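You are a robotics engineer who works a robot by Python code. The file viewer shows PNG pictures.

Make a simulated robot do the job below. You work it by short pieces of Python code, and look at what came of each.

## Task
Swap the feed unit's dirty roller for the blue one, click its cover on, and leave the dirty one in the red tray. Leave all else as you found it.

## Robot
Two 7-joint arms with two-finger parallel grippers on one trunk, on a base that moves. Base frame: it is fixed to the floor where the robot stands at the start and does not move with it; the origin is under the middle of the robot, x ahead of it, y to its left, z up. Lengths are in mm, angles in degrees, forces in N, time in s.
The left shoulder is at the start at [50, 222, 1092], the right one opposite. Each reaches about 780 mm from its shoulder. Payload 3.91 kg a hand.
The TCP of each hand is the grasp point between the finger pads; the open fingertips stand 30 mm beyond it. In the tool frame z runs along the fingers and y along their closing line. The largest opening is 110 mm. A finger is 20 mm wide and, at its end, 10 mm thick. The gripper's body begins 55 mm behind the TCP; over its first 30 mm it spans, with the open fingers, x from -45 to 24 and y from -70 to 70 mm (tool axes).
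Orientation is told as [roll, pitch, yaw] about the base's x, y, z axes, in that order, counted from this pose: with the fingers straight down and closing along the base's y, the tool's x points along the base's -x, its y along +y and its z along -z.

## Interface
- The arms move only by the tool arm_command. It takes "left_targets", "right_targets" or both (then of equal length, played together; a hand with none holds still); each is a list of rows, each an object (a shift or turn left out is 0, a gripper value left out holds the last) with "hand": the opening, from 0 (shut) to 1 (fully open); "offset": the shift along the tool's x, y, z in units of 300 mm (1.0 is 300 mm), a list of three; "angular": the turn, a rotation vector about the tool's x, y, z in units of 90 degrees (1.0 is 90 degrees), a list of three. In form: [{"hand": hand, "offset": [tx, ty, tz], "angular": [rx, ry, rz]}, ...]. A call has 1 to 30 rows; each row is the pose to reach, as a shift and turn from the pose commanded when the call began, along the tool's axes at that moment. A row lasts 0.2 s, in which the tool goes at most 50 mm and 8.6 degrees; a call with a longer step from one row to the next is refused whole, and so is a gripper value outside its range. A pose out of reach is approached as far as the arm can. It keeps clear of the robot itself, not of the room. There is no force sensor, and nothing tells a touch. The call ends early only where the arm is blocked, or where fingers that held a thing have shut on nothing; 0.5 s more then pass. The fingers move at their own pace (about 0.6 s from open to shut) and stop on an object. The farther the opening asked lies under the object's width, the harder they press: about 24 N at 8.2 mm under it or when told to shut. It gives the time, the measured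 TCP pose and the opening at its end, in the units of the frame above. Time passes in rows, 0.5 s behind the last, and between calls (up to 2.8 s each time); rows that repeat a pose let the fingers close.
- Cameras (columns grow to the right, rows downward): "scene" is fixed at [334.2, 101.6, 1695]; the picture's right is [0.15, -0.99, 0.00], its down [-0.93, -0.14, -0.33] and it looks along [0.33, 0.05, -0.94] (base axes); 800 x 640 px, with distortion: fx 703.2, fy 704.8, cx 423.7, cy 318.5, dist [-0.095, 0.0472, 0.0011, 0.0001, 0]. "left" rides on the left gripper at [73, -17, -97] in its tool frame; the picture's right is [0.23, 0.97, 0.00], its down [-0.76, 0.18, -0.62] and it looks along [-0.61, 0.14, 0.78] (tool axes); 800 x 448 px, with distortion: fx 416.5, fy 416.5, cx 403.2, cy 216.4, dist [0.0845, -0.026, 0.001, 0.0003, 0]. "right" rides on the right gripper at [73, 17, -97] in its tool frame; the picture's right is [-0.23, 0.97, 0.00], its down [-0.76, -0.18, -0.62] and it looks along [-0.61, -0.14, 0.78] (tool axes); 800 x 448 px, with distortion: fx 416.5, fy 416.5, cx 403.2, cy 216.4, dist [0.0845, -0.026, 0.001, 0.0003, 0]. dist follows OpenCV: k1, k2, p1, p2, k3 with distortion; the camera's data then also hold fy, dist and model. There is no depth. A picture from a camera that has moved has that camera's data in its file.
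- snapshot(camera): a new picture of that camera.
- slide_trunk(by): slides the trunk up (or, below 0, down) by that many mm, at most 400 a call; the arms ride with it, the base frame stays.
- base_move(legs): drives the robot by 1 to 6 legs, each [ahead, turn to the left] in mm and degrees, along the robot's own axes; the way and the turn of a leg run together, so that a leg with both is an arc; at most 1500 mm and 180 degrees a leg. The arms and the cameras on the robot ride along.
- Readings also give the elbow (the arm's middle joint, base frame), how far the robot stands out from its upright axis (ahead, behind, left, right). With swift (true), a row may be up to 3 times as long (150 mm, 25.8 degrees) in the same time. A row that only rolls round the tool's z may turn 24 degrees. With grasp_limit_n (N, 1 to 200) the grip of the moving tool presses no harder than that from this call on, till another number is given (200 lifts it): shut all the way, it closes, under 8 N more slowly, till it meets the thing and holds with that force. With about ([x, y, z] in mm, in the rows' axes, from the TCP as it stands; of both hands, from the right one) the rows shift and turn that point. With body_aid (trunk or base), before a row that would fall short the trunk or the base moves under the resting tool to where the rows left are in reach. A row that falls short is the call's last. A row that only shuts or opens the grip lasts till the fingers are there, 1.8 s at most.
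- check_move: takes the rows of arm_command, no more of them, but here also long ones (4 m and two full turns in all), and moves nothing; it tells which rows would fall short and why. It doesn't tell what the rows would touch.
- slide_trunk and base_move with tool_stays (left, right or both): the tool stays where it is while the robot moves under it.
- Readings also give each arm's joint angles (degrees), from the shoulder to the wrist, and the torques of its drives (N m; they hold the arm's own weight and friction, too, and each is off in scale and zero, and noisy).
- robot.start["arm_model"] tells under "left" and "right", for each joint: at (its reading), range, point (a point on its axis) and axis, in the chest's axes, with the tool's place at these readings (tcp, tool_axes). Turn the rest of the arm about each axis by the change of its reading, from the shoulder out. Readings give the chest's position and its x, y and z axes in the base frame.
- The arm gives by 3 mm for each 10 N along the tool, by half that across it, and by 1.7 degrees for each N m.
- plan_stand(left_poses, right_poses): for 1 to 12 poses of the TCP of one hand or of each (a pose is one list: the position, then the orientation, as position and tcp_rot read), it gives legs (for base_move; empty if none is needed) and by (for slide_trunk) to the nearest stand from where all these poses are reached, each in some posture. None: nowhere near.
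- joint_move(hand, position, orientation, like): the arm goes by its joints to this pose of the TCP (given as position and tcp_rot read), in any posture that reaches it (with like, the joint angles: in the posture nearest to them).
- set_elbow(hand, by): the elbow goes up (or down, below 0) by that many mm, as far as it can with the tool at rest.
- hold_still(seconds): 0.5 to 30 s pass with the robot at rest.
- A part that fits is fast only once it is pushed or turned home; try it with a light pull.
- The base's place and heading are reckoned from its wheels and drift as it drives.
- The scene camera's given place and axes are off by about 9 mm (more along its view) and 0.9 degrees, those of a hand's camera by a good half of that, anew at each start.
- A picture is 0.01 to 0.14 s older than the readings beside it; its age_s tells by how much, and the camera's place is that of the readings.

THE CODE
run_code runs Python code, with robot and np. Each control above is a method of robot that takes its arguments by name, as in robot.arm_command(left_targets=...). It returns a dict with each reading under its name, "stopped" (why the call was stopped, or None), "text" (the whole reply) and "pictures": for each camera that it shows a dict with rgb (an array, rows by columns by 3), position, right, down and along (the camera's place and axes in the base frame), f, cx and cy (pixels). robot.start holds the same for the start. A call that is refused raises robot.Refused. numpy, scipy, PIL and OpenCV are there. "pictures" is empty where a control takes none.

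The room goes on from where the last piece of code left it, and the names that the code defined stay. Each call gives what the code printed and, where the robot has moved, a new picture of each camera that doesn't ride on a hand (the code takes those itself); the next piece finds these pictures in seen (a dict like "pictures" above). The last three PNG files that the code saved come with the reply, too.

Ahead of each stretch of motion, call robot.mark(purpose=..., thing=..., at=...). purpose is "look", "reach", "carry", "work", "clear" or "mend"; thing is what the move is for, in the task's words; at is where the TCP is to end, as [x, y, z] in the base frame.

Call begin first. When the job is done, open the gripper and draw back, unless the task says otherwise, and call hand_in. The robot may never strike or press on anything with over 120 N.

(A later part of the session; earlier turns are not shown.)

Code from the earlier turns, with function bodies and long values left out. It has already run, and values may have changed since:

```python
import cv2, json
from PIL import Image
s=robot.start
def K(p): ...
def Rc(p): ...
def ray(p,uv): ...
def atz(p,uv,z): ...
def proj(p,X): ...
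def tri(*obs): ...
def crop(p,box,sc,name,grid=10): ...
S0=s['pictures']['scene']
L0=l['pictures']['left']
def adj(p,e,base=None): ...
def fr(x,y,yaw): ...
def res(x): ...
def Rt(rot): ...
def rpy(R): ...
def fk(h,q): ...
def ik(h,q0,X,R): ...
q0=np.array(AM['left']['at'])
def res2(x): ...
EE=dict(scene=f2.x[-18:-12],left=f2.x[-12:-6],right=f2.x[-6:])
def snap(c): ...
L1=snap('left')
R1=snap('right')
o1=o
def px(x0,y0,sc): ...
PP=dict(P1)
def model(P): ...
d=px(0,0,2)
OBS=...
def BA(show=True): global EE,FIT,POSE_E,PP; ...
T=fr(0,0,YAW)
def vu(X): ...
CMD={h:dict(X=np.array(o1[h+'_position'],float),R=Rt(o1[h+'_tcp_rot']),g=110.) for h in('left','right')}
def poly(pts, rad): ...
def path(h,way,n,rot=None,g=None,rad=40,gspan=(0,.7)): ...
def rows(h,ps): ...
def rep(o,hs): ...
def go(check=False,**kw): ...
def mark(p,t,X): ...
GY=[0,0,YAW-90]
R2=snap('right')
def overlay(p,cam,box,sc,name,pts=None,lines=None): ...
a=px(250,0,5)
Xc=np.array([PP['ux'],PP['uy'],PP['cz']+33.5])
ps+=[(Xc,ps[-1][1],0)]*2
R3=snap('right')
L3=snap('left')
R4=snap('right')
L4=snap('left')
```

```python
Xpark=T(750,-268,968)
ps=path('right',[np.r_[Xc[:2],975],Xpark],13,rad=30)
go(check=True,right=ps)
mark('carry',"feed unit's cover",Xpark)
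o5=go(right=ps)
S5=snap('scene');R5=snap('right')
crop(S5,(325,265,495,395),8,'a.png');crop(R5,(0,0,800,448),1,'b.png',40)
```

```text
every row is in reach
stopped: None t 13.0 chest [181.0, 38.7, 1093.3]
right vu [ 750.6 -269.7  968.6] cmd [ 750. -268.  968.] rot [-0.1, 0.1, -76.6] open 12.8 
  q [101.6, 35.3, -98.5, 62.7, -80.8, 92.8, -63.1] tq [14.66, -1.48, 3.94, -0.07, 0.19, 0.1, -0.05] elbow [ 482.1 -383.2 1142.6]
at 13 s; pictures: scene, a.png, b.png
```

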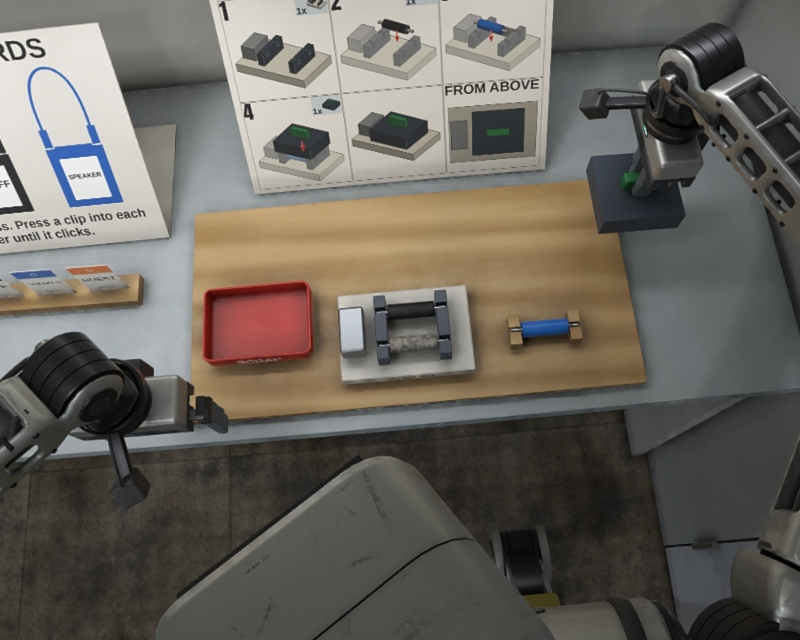

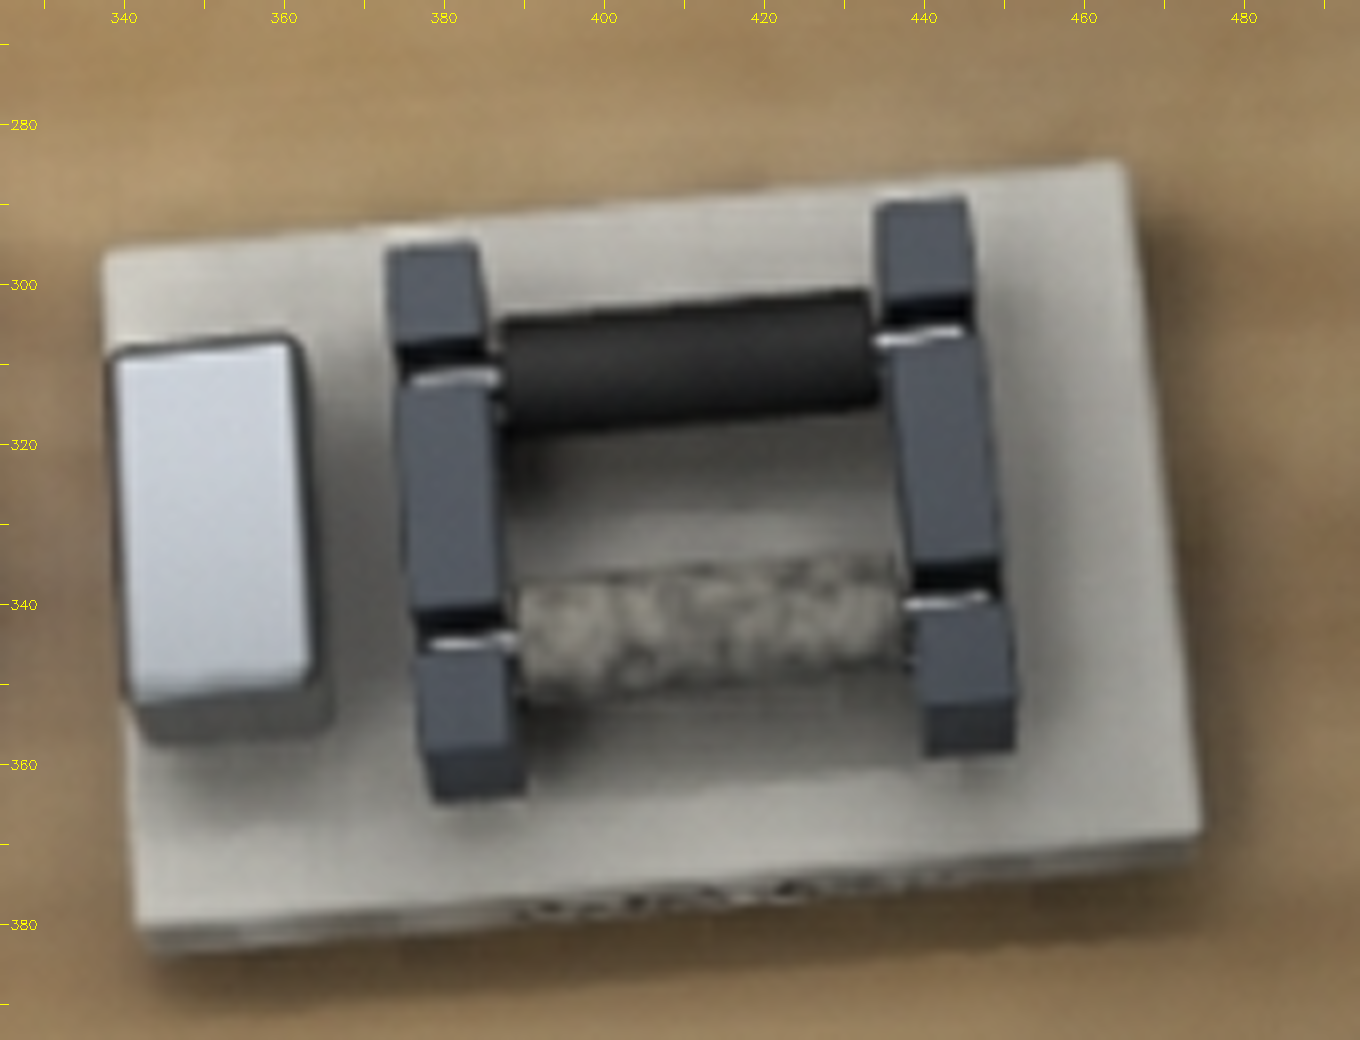

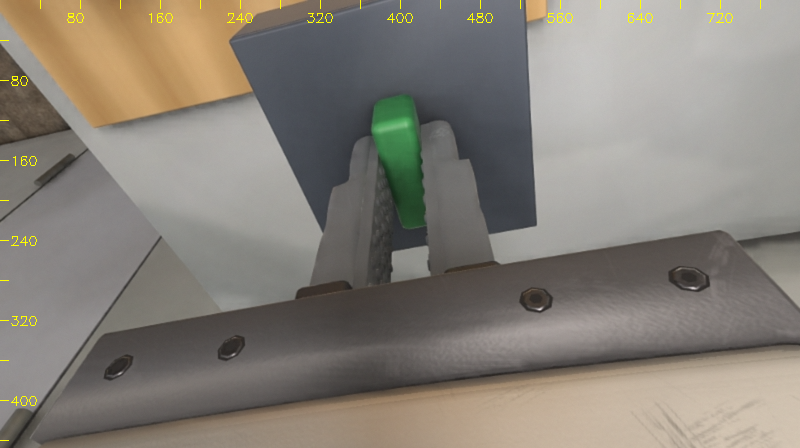

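```python
w=(590,150,972)
q,e=ik('left',np.array([85,38,-72,108,85,-105,-22.]),np.array(w)-[185,-4,1092.8],Rt([0,0,-90]));print(q.round(),e)
for t in np.linspace(0,1,6):
    p_,R_,pts=fk('left',q0+(q-q0)*t);print((p_+[185,-4,1092.8]).round(),R_[:,2].round(2),(pts[3]+[185,-4,1092.8]).round())
mark('reach','dirty roller',T(603.4,21.4,872))
o6=robot.joint_move(hand='left',position=[float(v) for v in T(*w)],orientation=GY,like=[float(v) for v in q])
CMD['left']=dict(X=T(*w),R=Rt(GY),g=110.)
rep(o6,['left','right'])
L6=snap('left');overlay(L6,'left',(0,0,800,448),2,'a.png');crop(L6,(340,80,640,330),4,'b.png')
```

```text
[  85.   41.  -70.  110.   92. -107.  -21.] 0.0018087091267877183
[503. 298. 960.] [ 0.  0. -1.] [ 293.  491. 1200.]
[505. 335. 954.] [ 0.04 -0.12 -0.99] [ 254.  513. 1136.]
[519. 322. 934.] [ 0.03 -0.27 -0.96] [ 267.  514. 1066.]
[546. 270. 927.] [-0.02 -0.34 -0.94] [ 325.  493. 1020.]
[571. 204. 941.] [-0.07 -0.25 -0.96] [ 404.  454. 1023.]
[590. 150. 972.] [ 0.  0. -1.] [ 472.  399. 1077.]
stopped: None t 17.1 chest [180.5, 39.0, 1089.1]
left vu [592.2 149.3 971.8] cmd [590. 150. 972.] rot [-0.2, 0.1, -76.6] open 110.1 
  q [86.2, 41.1, -71.3, 109.7, 93.0, -106.4, -21.4] tq [7.3, 0.49, 3.99, 0.66, -0.16, -0.03, -0.08] elbow [ 471.1  402.5 1080.9]
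right vu [ 748.1 -269.8  969.5] cmd [ 750. -268.  968.] rot [-0.1, 0.1, -76.6] open 12.8 
  q [103.1, 35.2, -100.4, 62.8, -79.2, 92.3, -63.1] tq [14.33, -1.3, 3.81, -0.31, 0.1, 0.08, -0.06] elbow [ 481.7 -380.4 1144.1]
at 17 s; pictures: scene, a.png, b.png
```

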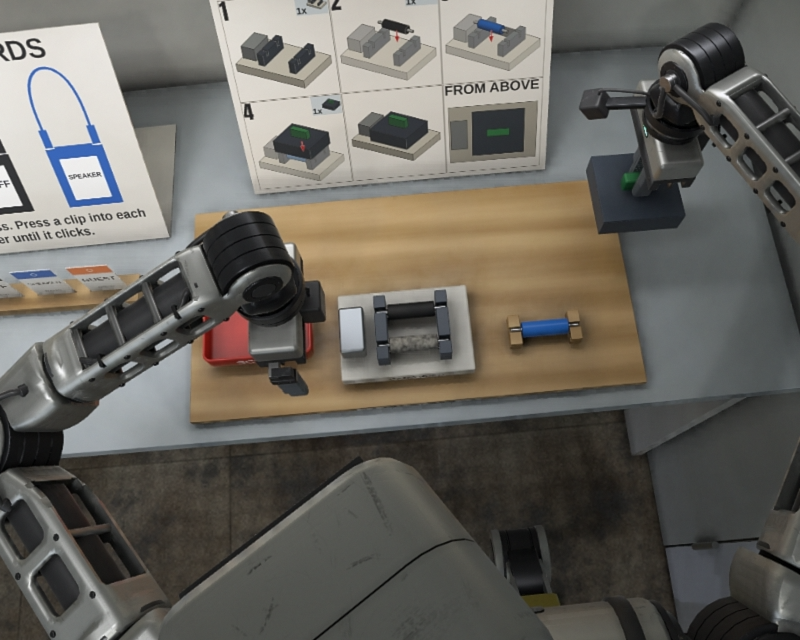

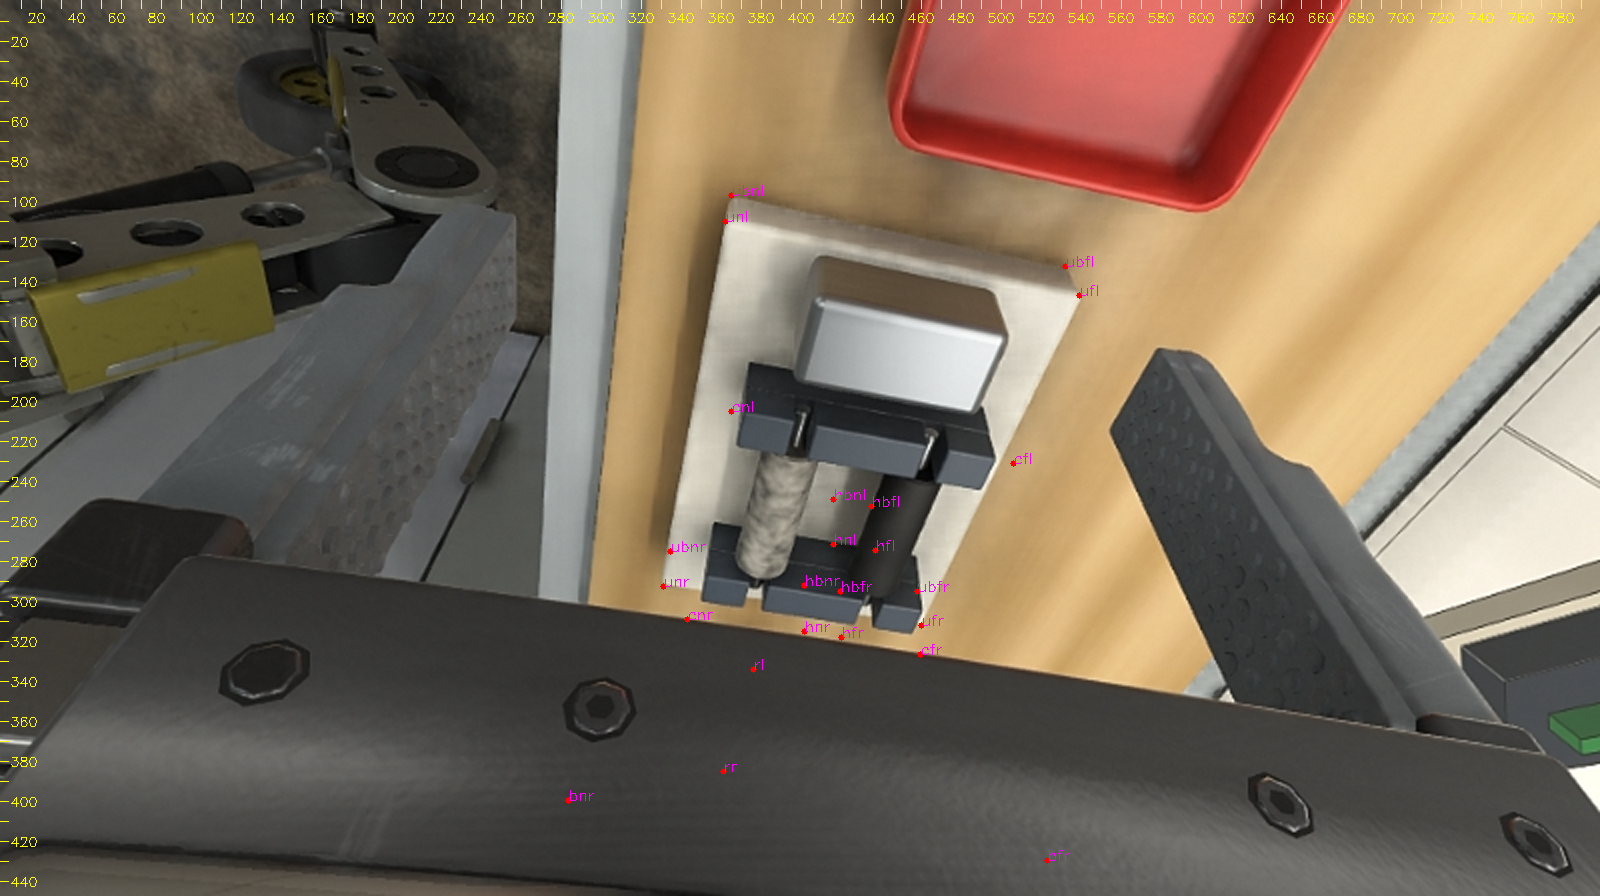

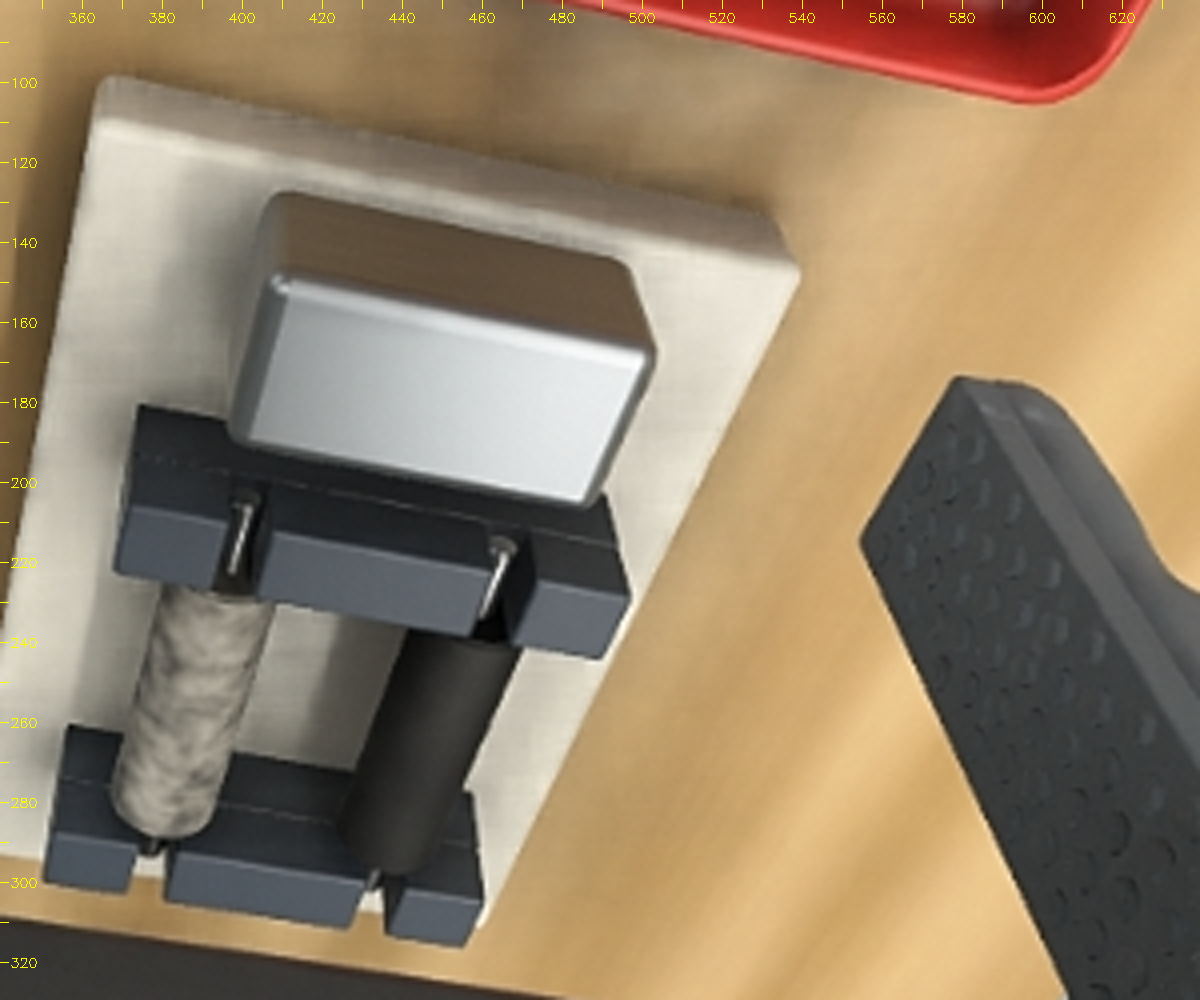

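```python
model0=model
def model(P):
    M=model0(P);U=fr(P['ux'],P['uy'],P['uyaw'])
    vs=[-P['ww'],-P['sv']-P['sw'],-P['sv']+P['sw'],P['sv']-P['sw'],P['sv']+P['sw'],P['ww']]
    for a,su in(('l',1),('r',-1)):
        for b in'oi':
            for i,v in enumerate(vs):
                M[f'w{a}{b}{i}']=U(v,su*P['w'+b],P['wz'])
                if i in(0,5): M[f'wb{a}{b}{i}']=U(v,su*P['w'+b],P['uz']);M[f'ws{a}{b}{i}']=U(v,su*P['w'+b],P['sz'])
    M['dl']=U(-P['sv'],P['rl'],P['dz']);M['kl']=U(P['sv'],P['rl'],P['dz'])
    return M
PP.update(ww=40,sv=21,sw=3.5,wo=45,wi=31,wz=860,sz=846,dz=849)
a=px(340,80,4);c=px(325,265,8)
def W(f,**kw):
    o={}
    for k,v in kw.items():
        if isinstance(v,list):
            for i,uv in enumerate(v):
                if uv: o[k+str(i)]=f(*uv)
        else:o[k]=f(*v)
    return o
OBS.append(('left',L6,dict(W(a,wlo=[(122,503),(226,521),(267,529),(489,567),(531,575),(632,594)],wli=[(113,571),(212,590),(254,598),(470,637),(509,645),(603,660)],wri=[(49,836),None,(170,851),(365,878),(400,886),(484,899)],wro=[(43,882),(127,894),(163,900),(349,929),(385,935),(466,947)],wblo0=(139,404),wbri0=(68,724),wbri5=(473,791),wslo0=(131,453),wslo5=(619,543),dl=(246,497),kl=(503,545),ufl=(802,270),unl=(92,120)),unr=d(661,587)),0))
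OBS[0][2].update(W(c,wlo5=(386,246),wli5=(477,242),wlo0=(420,750),wli0=(515,745),wri5=(875,203),wro5=(967,197),wri0=(922,702),wro0=(1017,695)))
OBS.append(('right',R3,dict(cnl=d(459,82),cfr=d(1074,451),ufr=d(1092,428)),0))
BA()
```

```text
bx 660.3±0.7 | by 180.5±0.6 | byaw 13.5±0.1 | bz 810.2±1.2 | bl 294.2±0.8 | bw 149.1±0.5 | ux 602.3±0.3 | uy 166.5±0.4 | uyaw 13.5±0.1 | uz 830.4±1.1 | ul 94.2±0.3 | ur -73.9±0.4 | uw 57.1±0.2 | cz 864.6±1.0 | cl 49.9±0.2 | cw 45.4±0.2 | rx 633.1±0.7 | ry -1.1±0.8 | ryaw 13.5±0.4 | rz 827.2±1.5 | rl 44.5±0.3 | hz 885.1±0.9 | hl 21.7±0.1 | hw 6.6±0.1 | ww 41.7±0.2 | sv 21.8±0.2 | sw 3.4±0.2 | wo 46.0±0.2 | wi 31.7±0.2 | wz 859.1±1.0 | sz 845.5±1.2 | dz 849.7±1.2
{'scene': [3.93, 11.3, 3.71, 0.02, -0.82, 0.43], 'left': [-4.26, -2.66, -1.03, 0.29, -0.41, 0.27], 'right': [-0.38, 2.21, -9.06, -0.2, -0.27, 0.44]} [ 9.680e+00  5.521e+01  3.018e+01  2.800e-01 -1.200e-01 -2.000e-02] cost 60.4
big 1 right unr [1.  2.5]
at 17 s; pictures: none, as the robot has not moved
```

```python
U=fr(PP['ux'],PP['uy'],PP['uyaw']);Xd=U(-PP['sv'],0,871);print(vu(Xd))
mark('reach','dirty roller',Xd)
o7=go(left=path('left',[Xd+[0,0,75],Xd+[0,0,36]],9,g=31,gspan=(0,1)))
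L7=snap('left');crop(L7,(0,0,800,448),2,'a.png',20);overlay(L7,'left',(310,0,650,230),4,'b.png')
```

```text
[602.7  21.3 871. ]
stopped: None t 19.5 chest [180.4, 39.6, 1087.9]
left vu [602.8  20.6 907.1] cmd [602.7  21.3 907. ] rot [0.0, 0.1, -76.4] open 31.3 
  q [86.8, 19.2, -84.7, 97.1, 87.5, -94.7, -12.2] tq [8.84, -0.46, 4.28, 1.47, 0.0, -0.17, -0.06] elbow [ 522.9  298.6 1074. ]
at 20 s; pictures: scene, a.png, b.png
```

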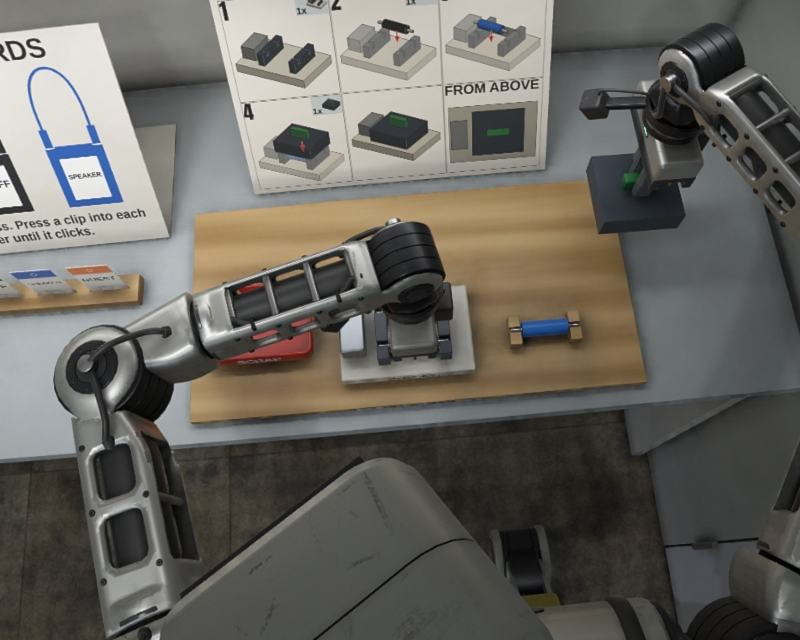

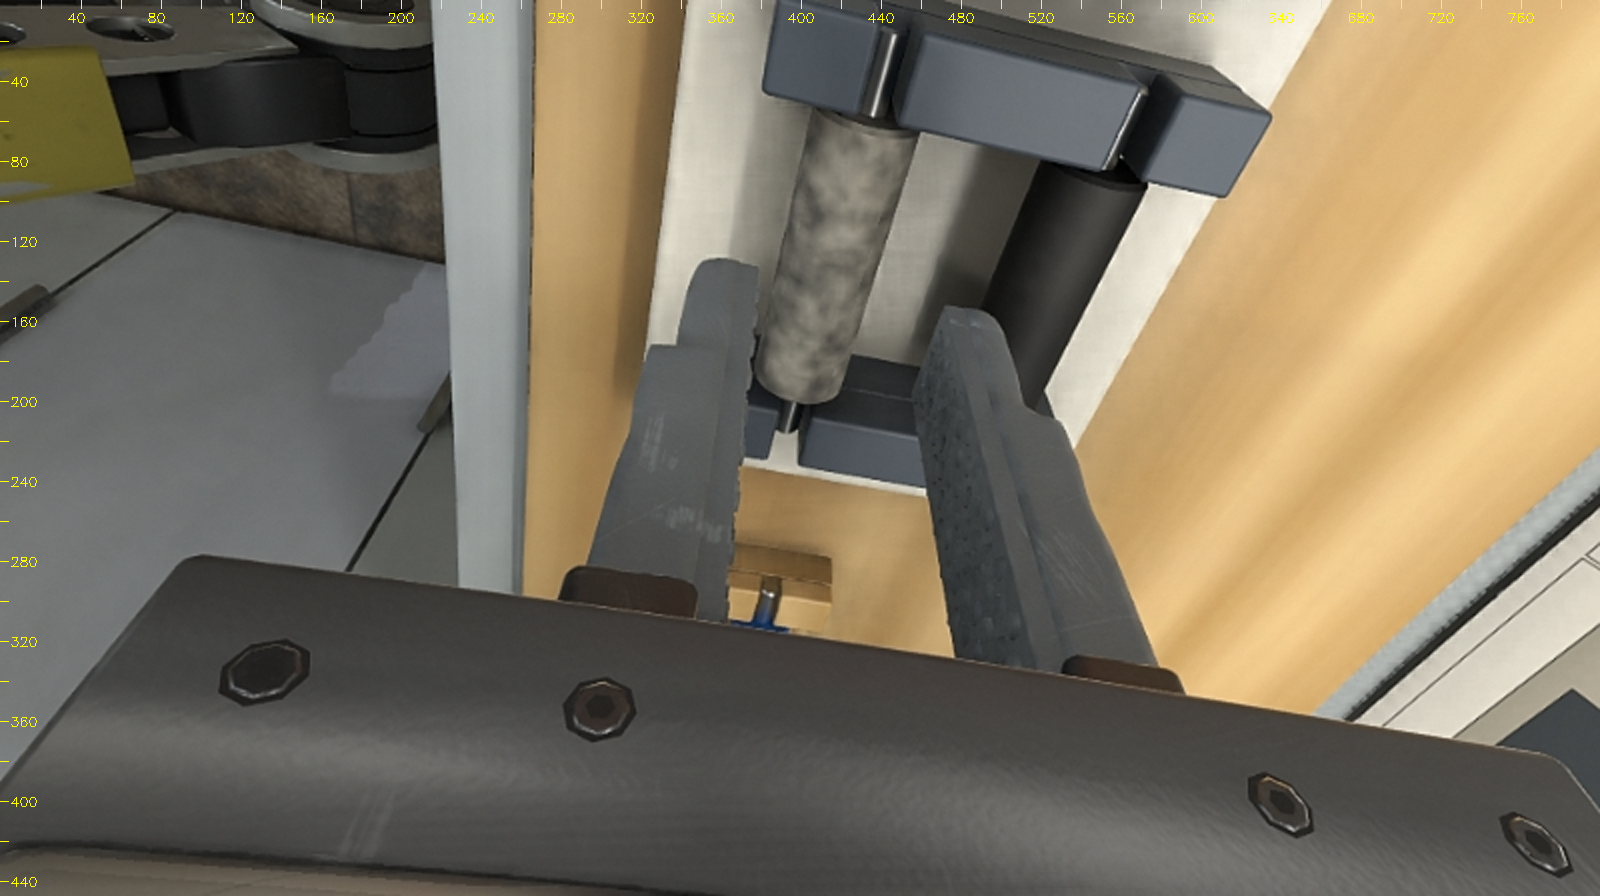

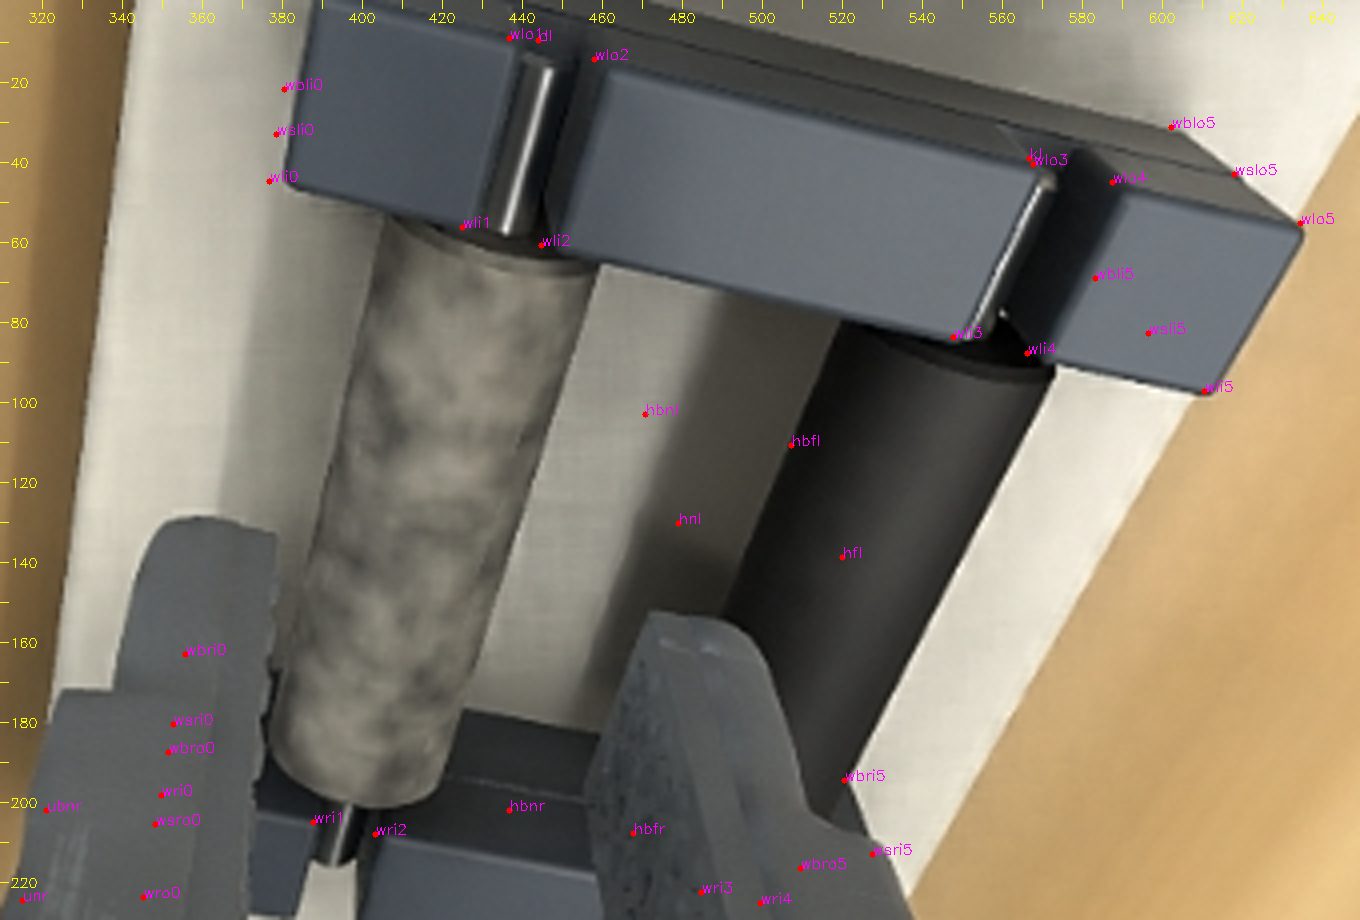

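```python
a=px(310,0,4)
OBS.append(('left',L7,dict(W(a,wli=[(283,188),(478,232),(552,251),(968,345),(1036,360),(1213,399)],wlo=[None,(522,47),(603,66),(1046,170),(1125,189),(1307,232)],wblo5=(1183,133),wslo5=(1237,177),wri1=(320,820),wri2=(375,833),wro1=(296,917),dl=(541,52)),wro2=d(797,467),rl=d(771,586)),0))
BA()
# camera in the tool frame
def cam_in_tool(p,o,h):
    X=np.array(o[h+'_position']);R=Rt(o[h+'_tcp_rot']);q=dict(p);q['position']=R.T@(p['position']-X)
    for k in('right','down','along'):q[k]=R.T@p[k]
    return q
print([cam_in_tool(p_,o_,'left')['position'].round(1) for p_,o_ in((L0,s),(L1,o1),(L6,o6),(L7,o7))])
CT=adj(cam_in_tool(L0,s,'left'),EE['left'])
print(proj(CT,[[9.7,-15.65,30.2],[9.7,15.65,30.2],[-9.7,15.65,30.2]]),a(278,533),a(650,610),a(585,775))
def true_tcp(q,CT):
    R=Rc(q)@Rc(CT).T;return q['position']-R@CT['position'],R
Xt,Rtt=true_tcp(adj(L7,EE['left']+POSE_E[-1]),CT);print('tcp by picture',vu(Xt),rpy(Rtt),'cmd',vu(CMD['left']['X']))
U=fr(PP['ux'],PP['uy'],PP['uyaw']);print(vu(U(-PP['sv'],0,PP['dz'])),'in tool',Rtt.T@(U(-PP['sv'],0,PP['dz'])-Xt))
```

```text
bx 660.4±0.7 | by 180.7±0.6 | byaw 13.4±0.1 | bz 810.6±1.2 | bl 294.1±0.7 | bw 149.2±0.5 | ux 602.6±0.3 | uy 166.6±0.4 | uyaw 13.5±0.1 | uz 830.8±1.0 | ul 94.3±0.3 | ur -73.9±0.4 | uw 57.1±0.2 | cz 864.7±0.9 | cl 50.0±0.2 | cw 45.4±0.2 | rx 633.4±0.6 | ry -1.1±0.7 | ryaw 13.7±0.4 | rz 826.2±1.3 | rl 44.3±0.3 | hz 885.2±0.9 | hl 21.7±0.1 | hw 6.7±0.1 | ww 41.7±0.2 | sv 22.0±0.1 | sw 3.3±0.1 | wo 46.0±0.2 | wi 31.6±0.1 | wz 859.4±0.9 | sz 845.1±1.0 | dz 849.7±1.1
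{'scene': [4.3, 11.9, 3.6, 0.08, -0.84, 0.49], 'left': [-4.6, -3.16, -1.6, 0.08, -0.31, 0.23], 'right': [-0.43, 2.21, -9.35, -0.21, -0.25, 0.51]} [ 9.720e+00  5.537e+01  3.020e+01  1.900e-01 -1.100e-01 -3.000e-02] cost 78.7
big 1 right rl [-0.3 -2.6]
big 1 right unr [1.2 2.8]
[array([ 72.2, -17.5, -97. ]), array([ 71.6, -16.3, -97.8]), array([ 73.9, -17.6, -97.7]), array([ 73.1, -15.4, -96. ])]
[[381.14722114 133.13989973]
 [470.63854507 151.34240389]
 [453.87924806 196.18697376]] (379.0, 132.75) (472.0, 152.0) (455.75, 193.25)
tcp by picture [604.1  21.5 906.6] [-2.02154367e-02 -4.83635452e-02 -7.64516957e+01] cmd [602.7  21.3 907. ]
[602.8  21.4 849.7] in tool [-4.84508761e-02 -1.30018324e+00  5.69213886e+01]
at 20 s; pictures: none, as the robot has not moved
```

```python
Xd=T(601.5,21.3,871.3)
mark('reach','dirty roller',Xd)
ps=path('left',[Xd],5);ps+=[(Xd,ps[-1][1],0)]*2
o8=go(left=ps)
L8=snap('left');crop(L8,(0,0,800,448),2,'a.png',20);overlay(L8,'left',(310,20,690,300),4,'b.png')
```

```text
stopped: None t 21.5 chest [180.7, 39.6, 1092.0]
left vu [601.3  21.1 871. ] cmd [601.5  21.3 871.3] rot [0.0, 0.1, -76.4] open 18.7 
  q [83.3, 19.3, -87.8, 97.1, 83.6, -90.8, -12.4] tq [8.62, -0.53, 4.27, 1.4, -0.03, -0.11, -0.07] elbow [ 519.9  298.5 1059.5]
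at 22 s; pictures: scene, a.png, b.png
```

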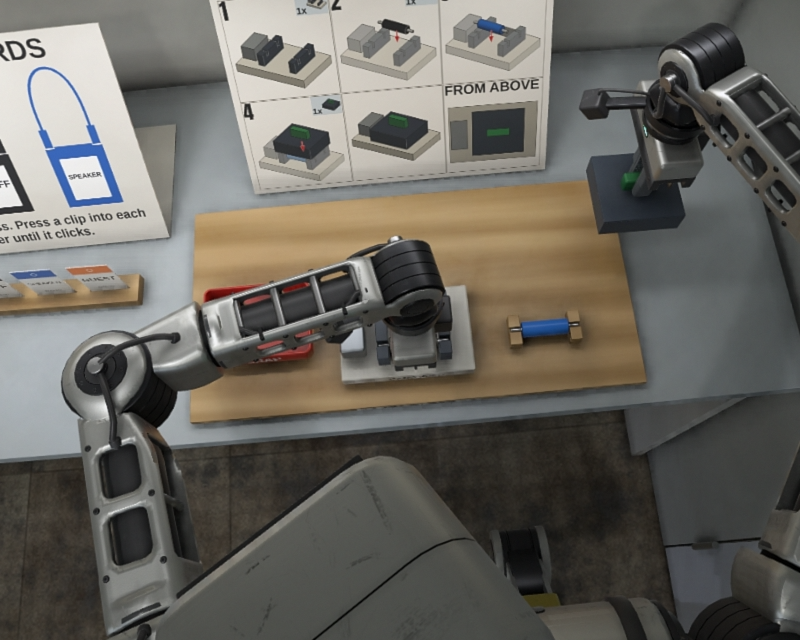

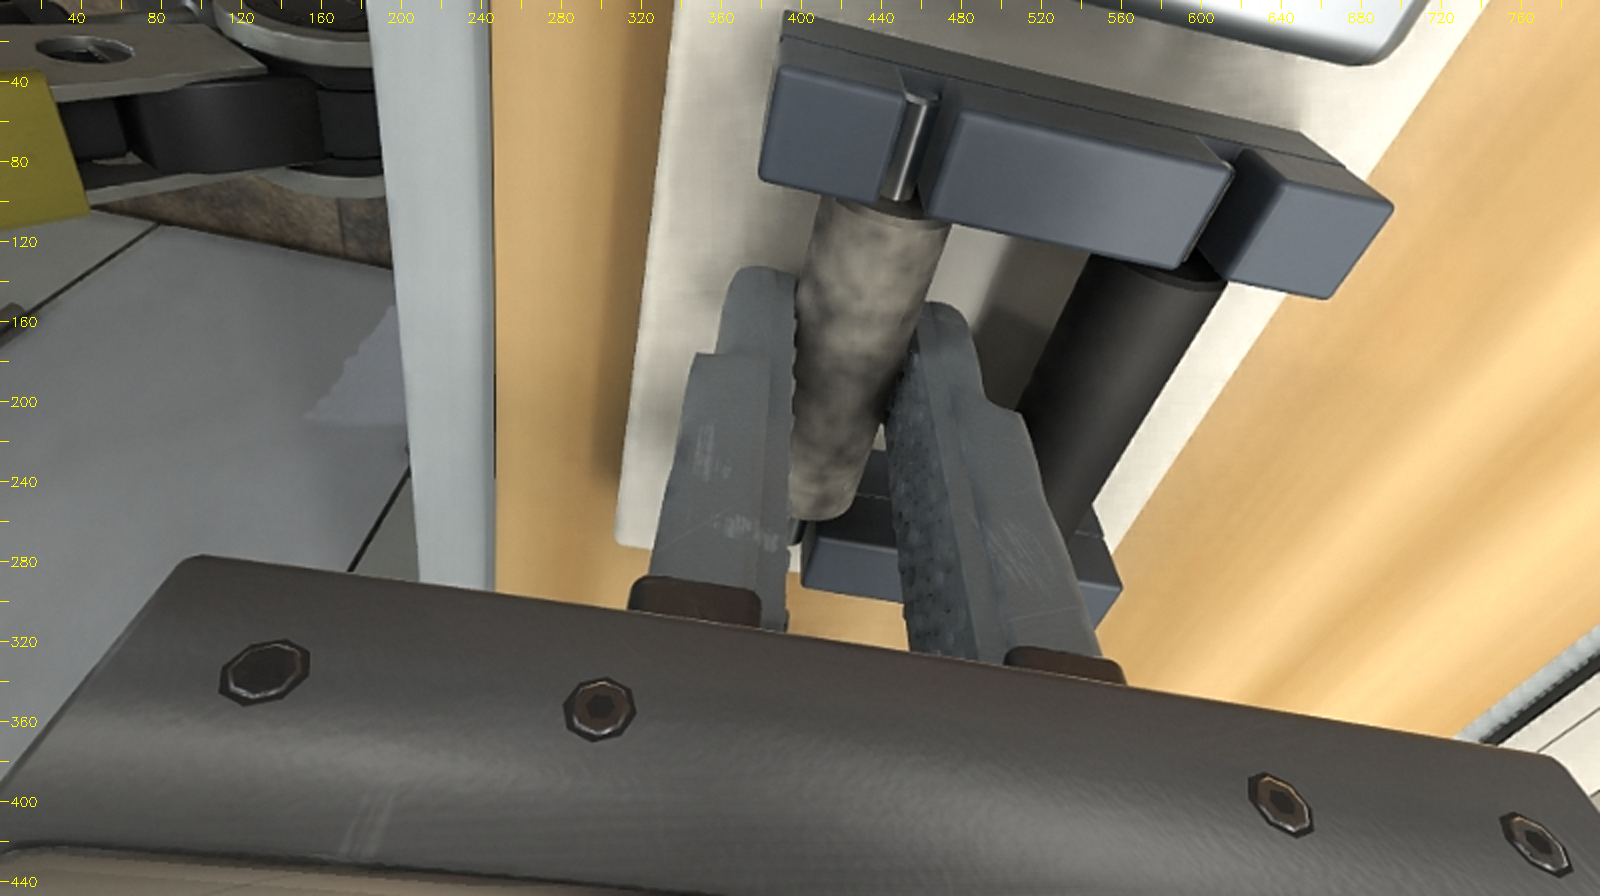

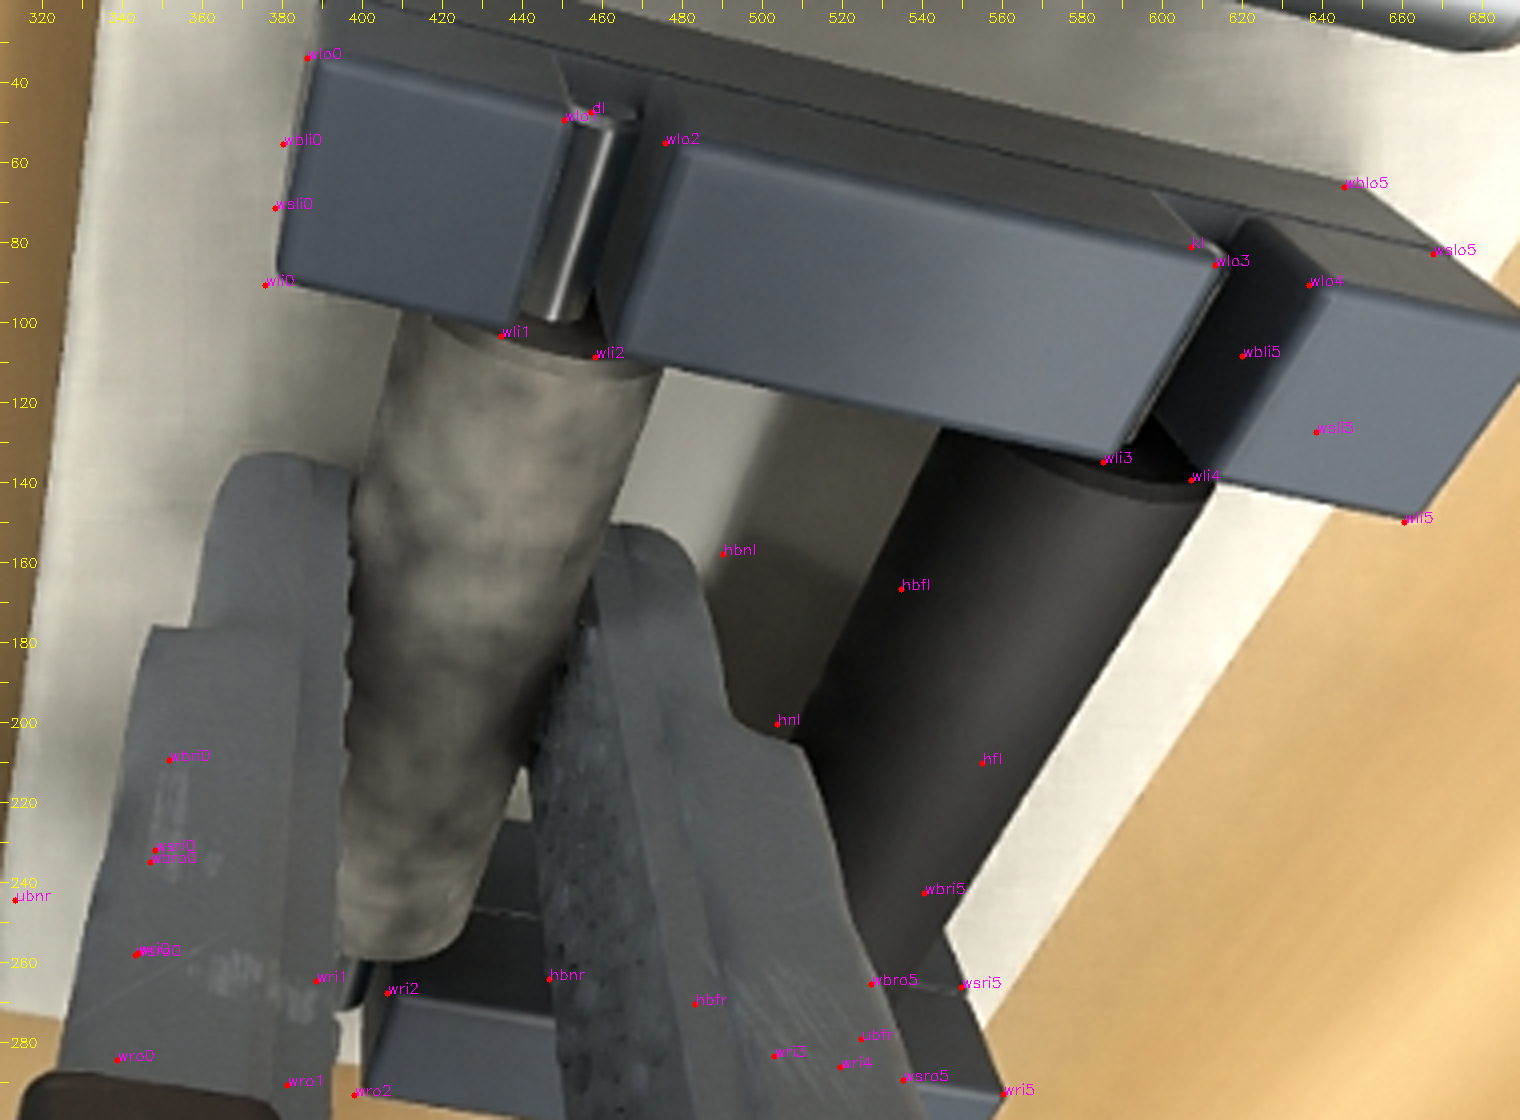

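```python
Sq=adj(S0,EE['scene']);Lq=adj(L6,EE['left']);Rq=adj(R1,EE['right']);L1q=adj(L1,EE['left'])
c3=px(180,260,3)
print(tri((Sq,c3(382,67)),(Lq,d(1222,203)),(Rq,px(370,0,5)(1433,480))))
print([vu(atz(Sq,c3(*uv),838)) for uv in[(72,90),(387,60),(398,279),(68,304)]])
mark('work','dirty roller',Xd+[0,0,22])
o9=go(left=path('left',[Xd+[0,0,22]],6))
L9=snap('left');crop(L9,(0,0,800,448),2,'a.png',20)
```

```text
(array([646.1, 314.4, 840.4]), [1.4, 1.6, 1.3])
[array([704.7, 291.3, 838. ]), array([705.4, 151.5, 838. ]), array([605. , 150.1, 838. ]), array([606.8, 291.3, 838. ])]
stopped: None t 23.0 chest [180.7, 39.5, 1092.0]
left vu [601.4  21.1 893.5] cmd [601.5  21.3 893.3] rot [0.0, 0.1, -76.4] open 18.7 
  q [85.2, 19.3, -86.0, 97.3, 85.8, -93.0, -12.2] tq [8.95, -0.5, 4.49, 1.36, 0.08, -0.19, -0.07] elbow [ 522.3  297.  1067.2]
at 23 s; pictures: scene, a.png
```

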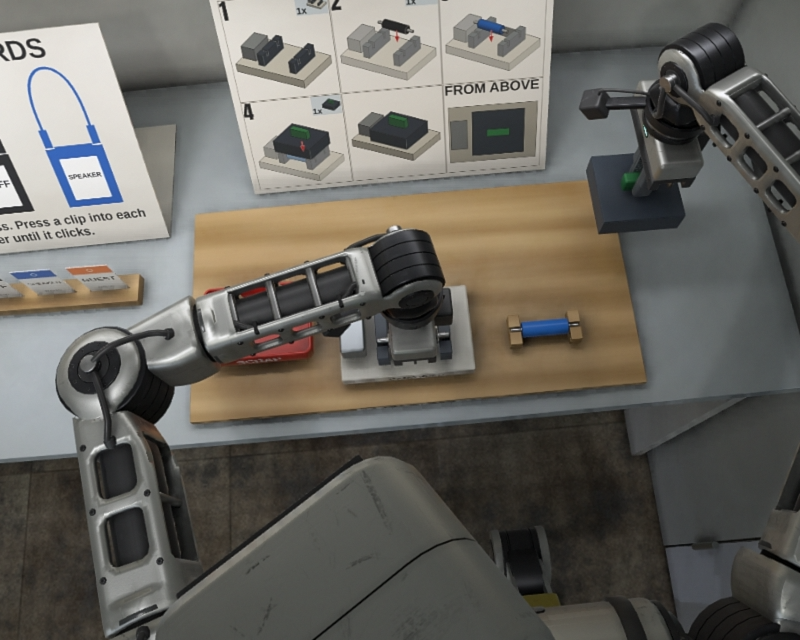

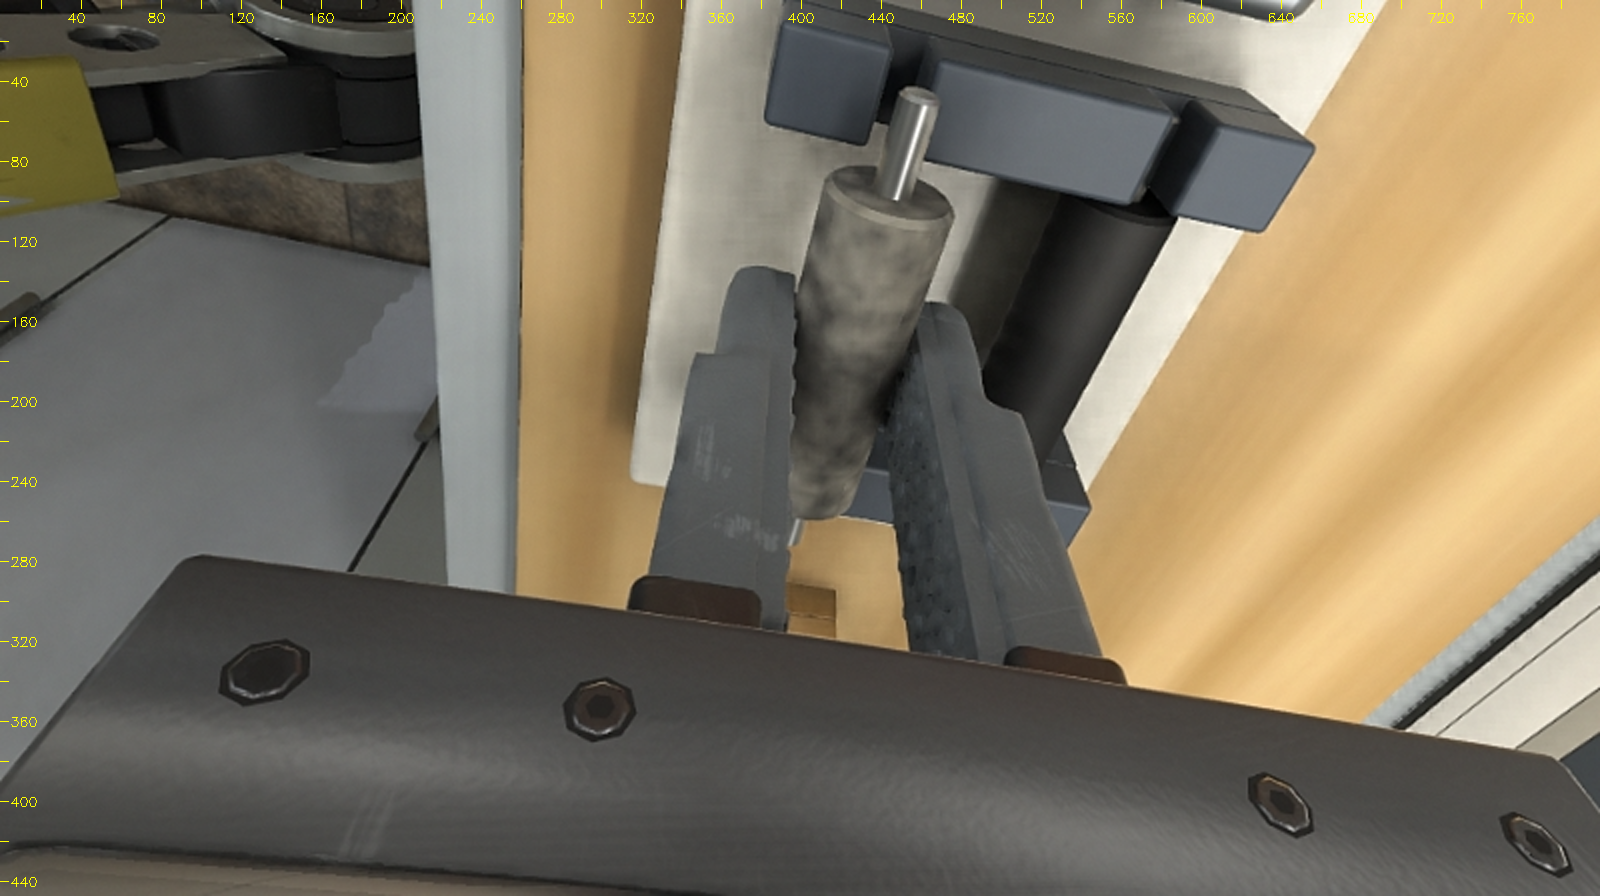

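```python
Xt=T(655,219,847)
ps=path('left',[np.r_[Xd[:2],940],np.r_[Xt[:2],935],Xt],14,rad=40)
go(check=True,left=ps)
mark('carry','dirty roller',Xt)
o10=go(left=ps)
L10=snap('left');crop(L10,(0,0,800,448),2,'a.png',20)
```

```text
every row is in reach
stopped: None t 26.1 chest [180.7, 39.6, 1092.0]
left vu [656.1 219.  847.1] cmd [655. 219. 847.] rot [0.0, 0.1, -76.5] open 18.7 
  q [79.5, 46.7, -85.9, 95.3, 82.5, -87.2, -41.4] tq [8.23, 0.45, 4.18, 1.74, -0.11, -0.04, -0.07] elbow [ 449.2  421.3 1053.4]
at 26 s; pictures: scene, a.png
```

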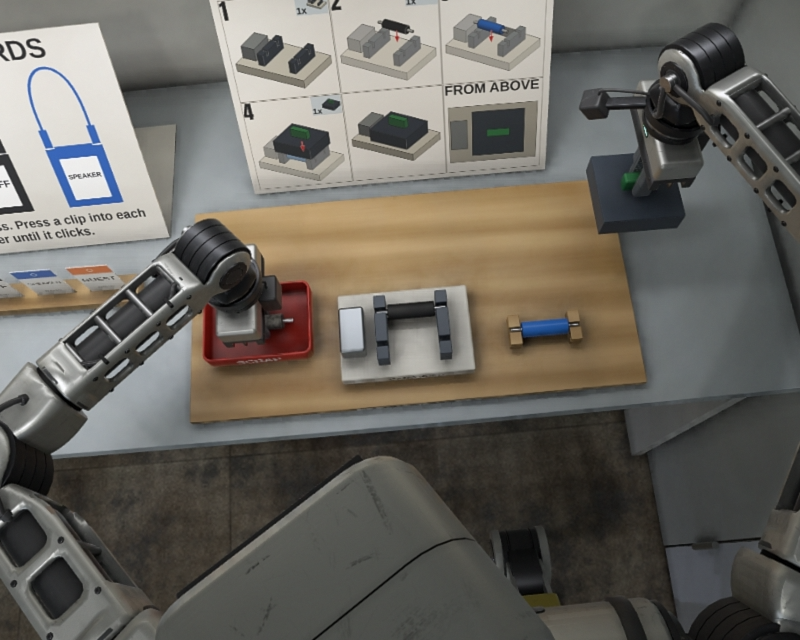

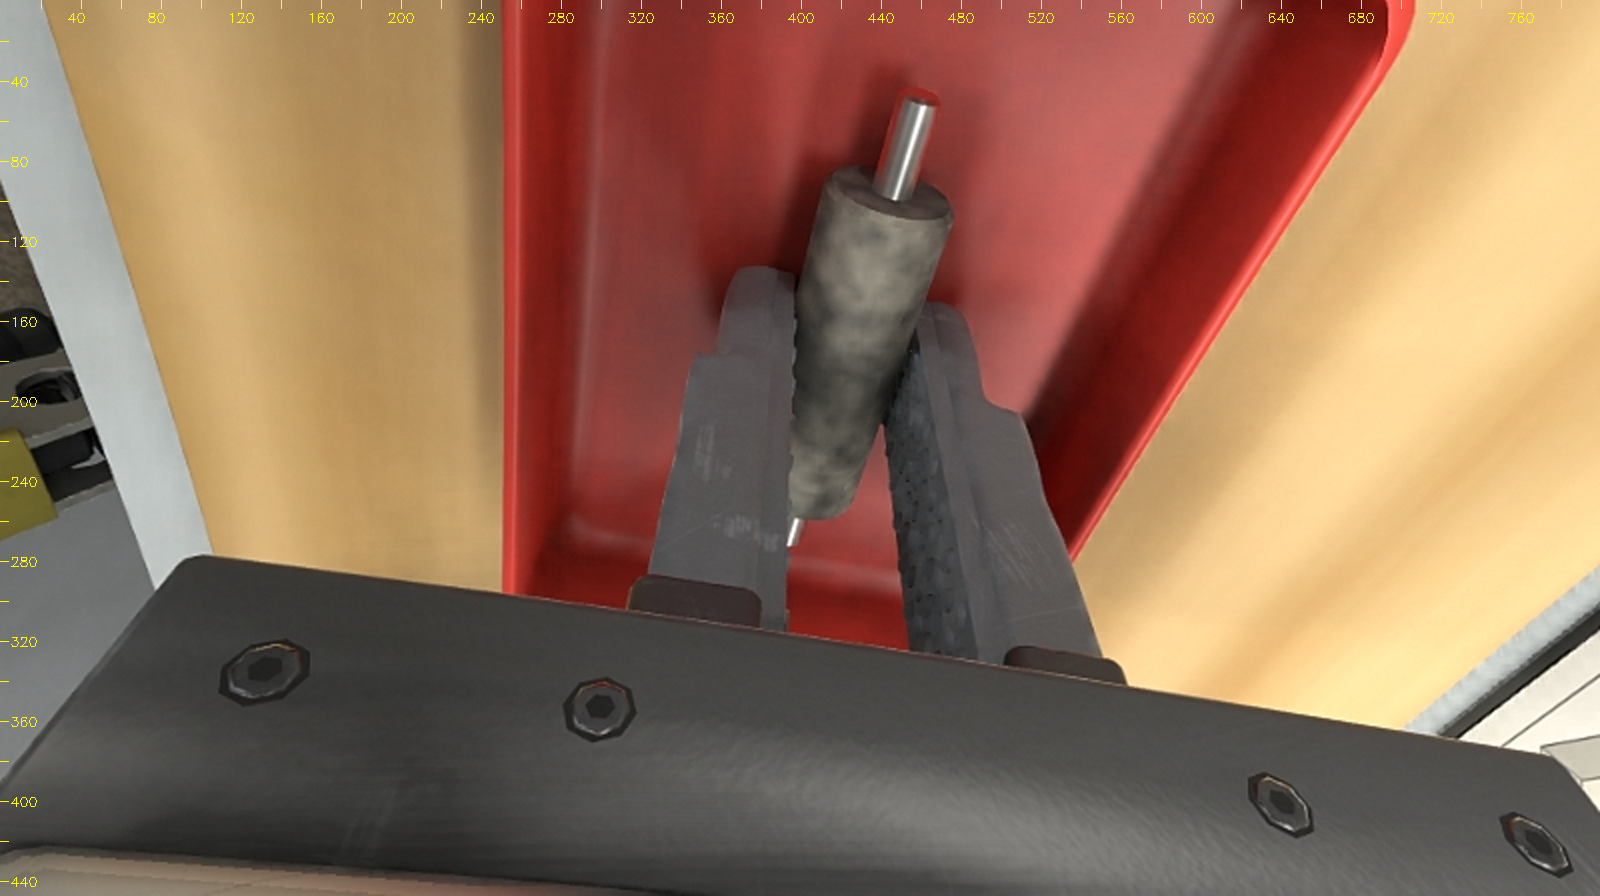

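```python
Xb=np.array([PP['rx'],PP['ry'],PP['rz']+22])+T(-1.0,0,0);print(vu(Xb))
mark('clear','dirty roller',Xt)
o=go(left=[(Xt,CMD['left']['R'],33)])
ps=path('left',[np.r_[Xt[:2],935],np.r_[Xb[:2],935],Xb+[0,0,36]],16,rad=45)
go(check=True,left=ps)
mark('reach','blue roller',Xb)
o11=go(left=ps)
L11=snap('left');crop(L11,(0,0,800,448),2,'a.png',20);overlay(L11,'left',(310,0,570,250),4,'b.png')
```

```text
[ 614.6 -149.   848.2]
stopped: None t 26.7 chest [180.7, 39.5, 1092.0]
left vu [656.1 219.  847.2] cmd [655. 219. 847.] rot [0.0, 0.1, -76.5] open 32.7 
  q [79.5, 46.7, -85.9, 95.3, 82.5, -87.2, -41.4] tq [8.0, 0.33, 4.19, 1.72, -0.05, -0.13, -0.06] elbow [ 449.2  421.3 1053.4]
every row is in reach
stopped: None t 30.4 chest [180.7, 39.5, 1091.5]
left vu [ 613.3 -148.5  884.9] cmd [ 614.6 -149.   884.2] rot [0.0, 0.1, -76.5] open 32.7 
  q [85.6, -15.0, -87.4, 59.4, 84.4, -91.1, -15.8] tq [8.93, -0.16, 3.62, 1.77, -0.06, -0.11, -0.04] elbow [ 514.8  121.3 1072.4]
at 30 s; pictures: scene, a.png, b.png
```

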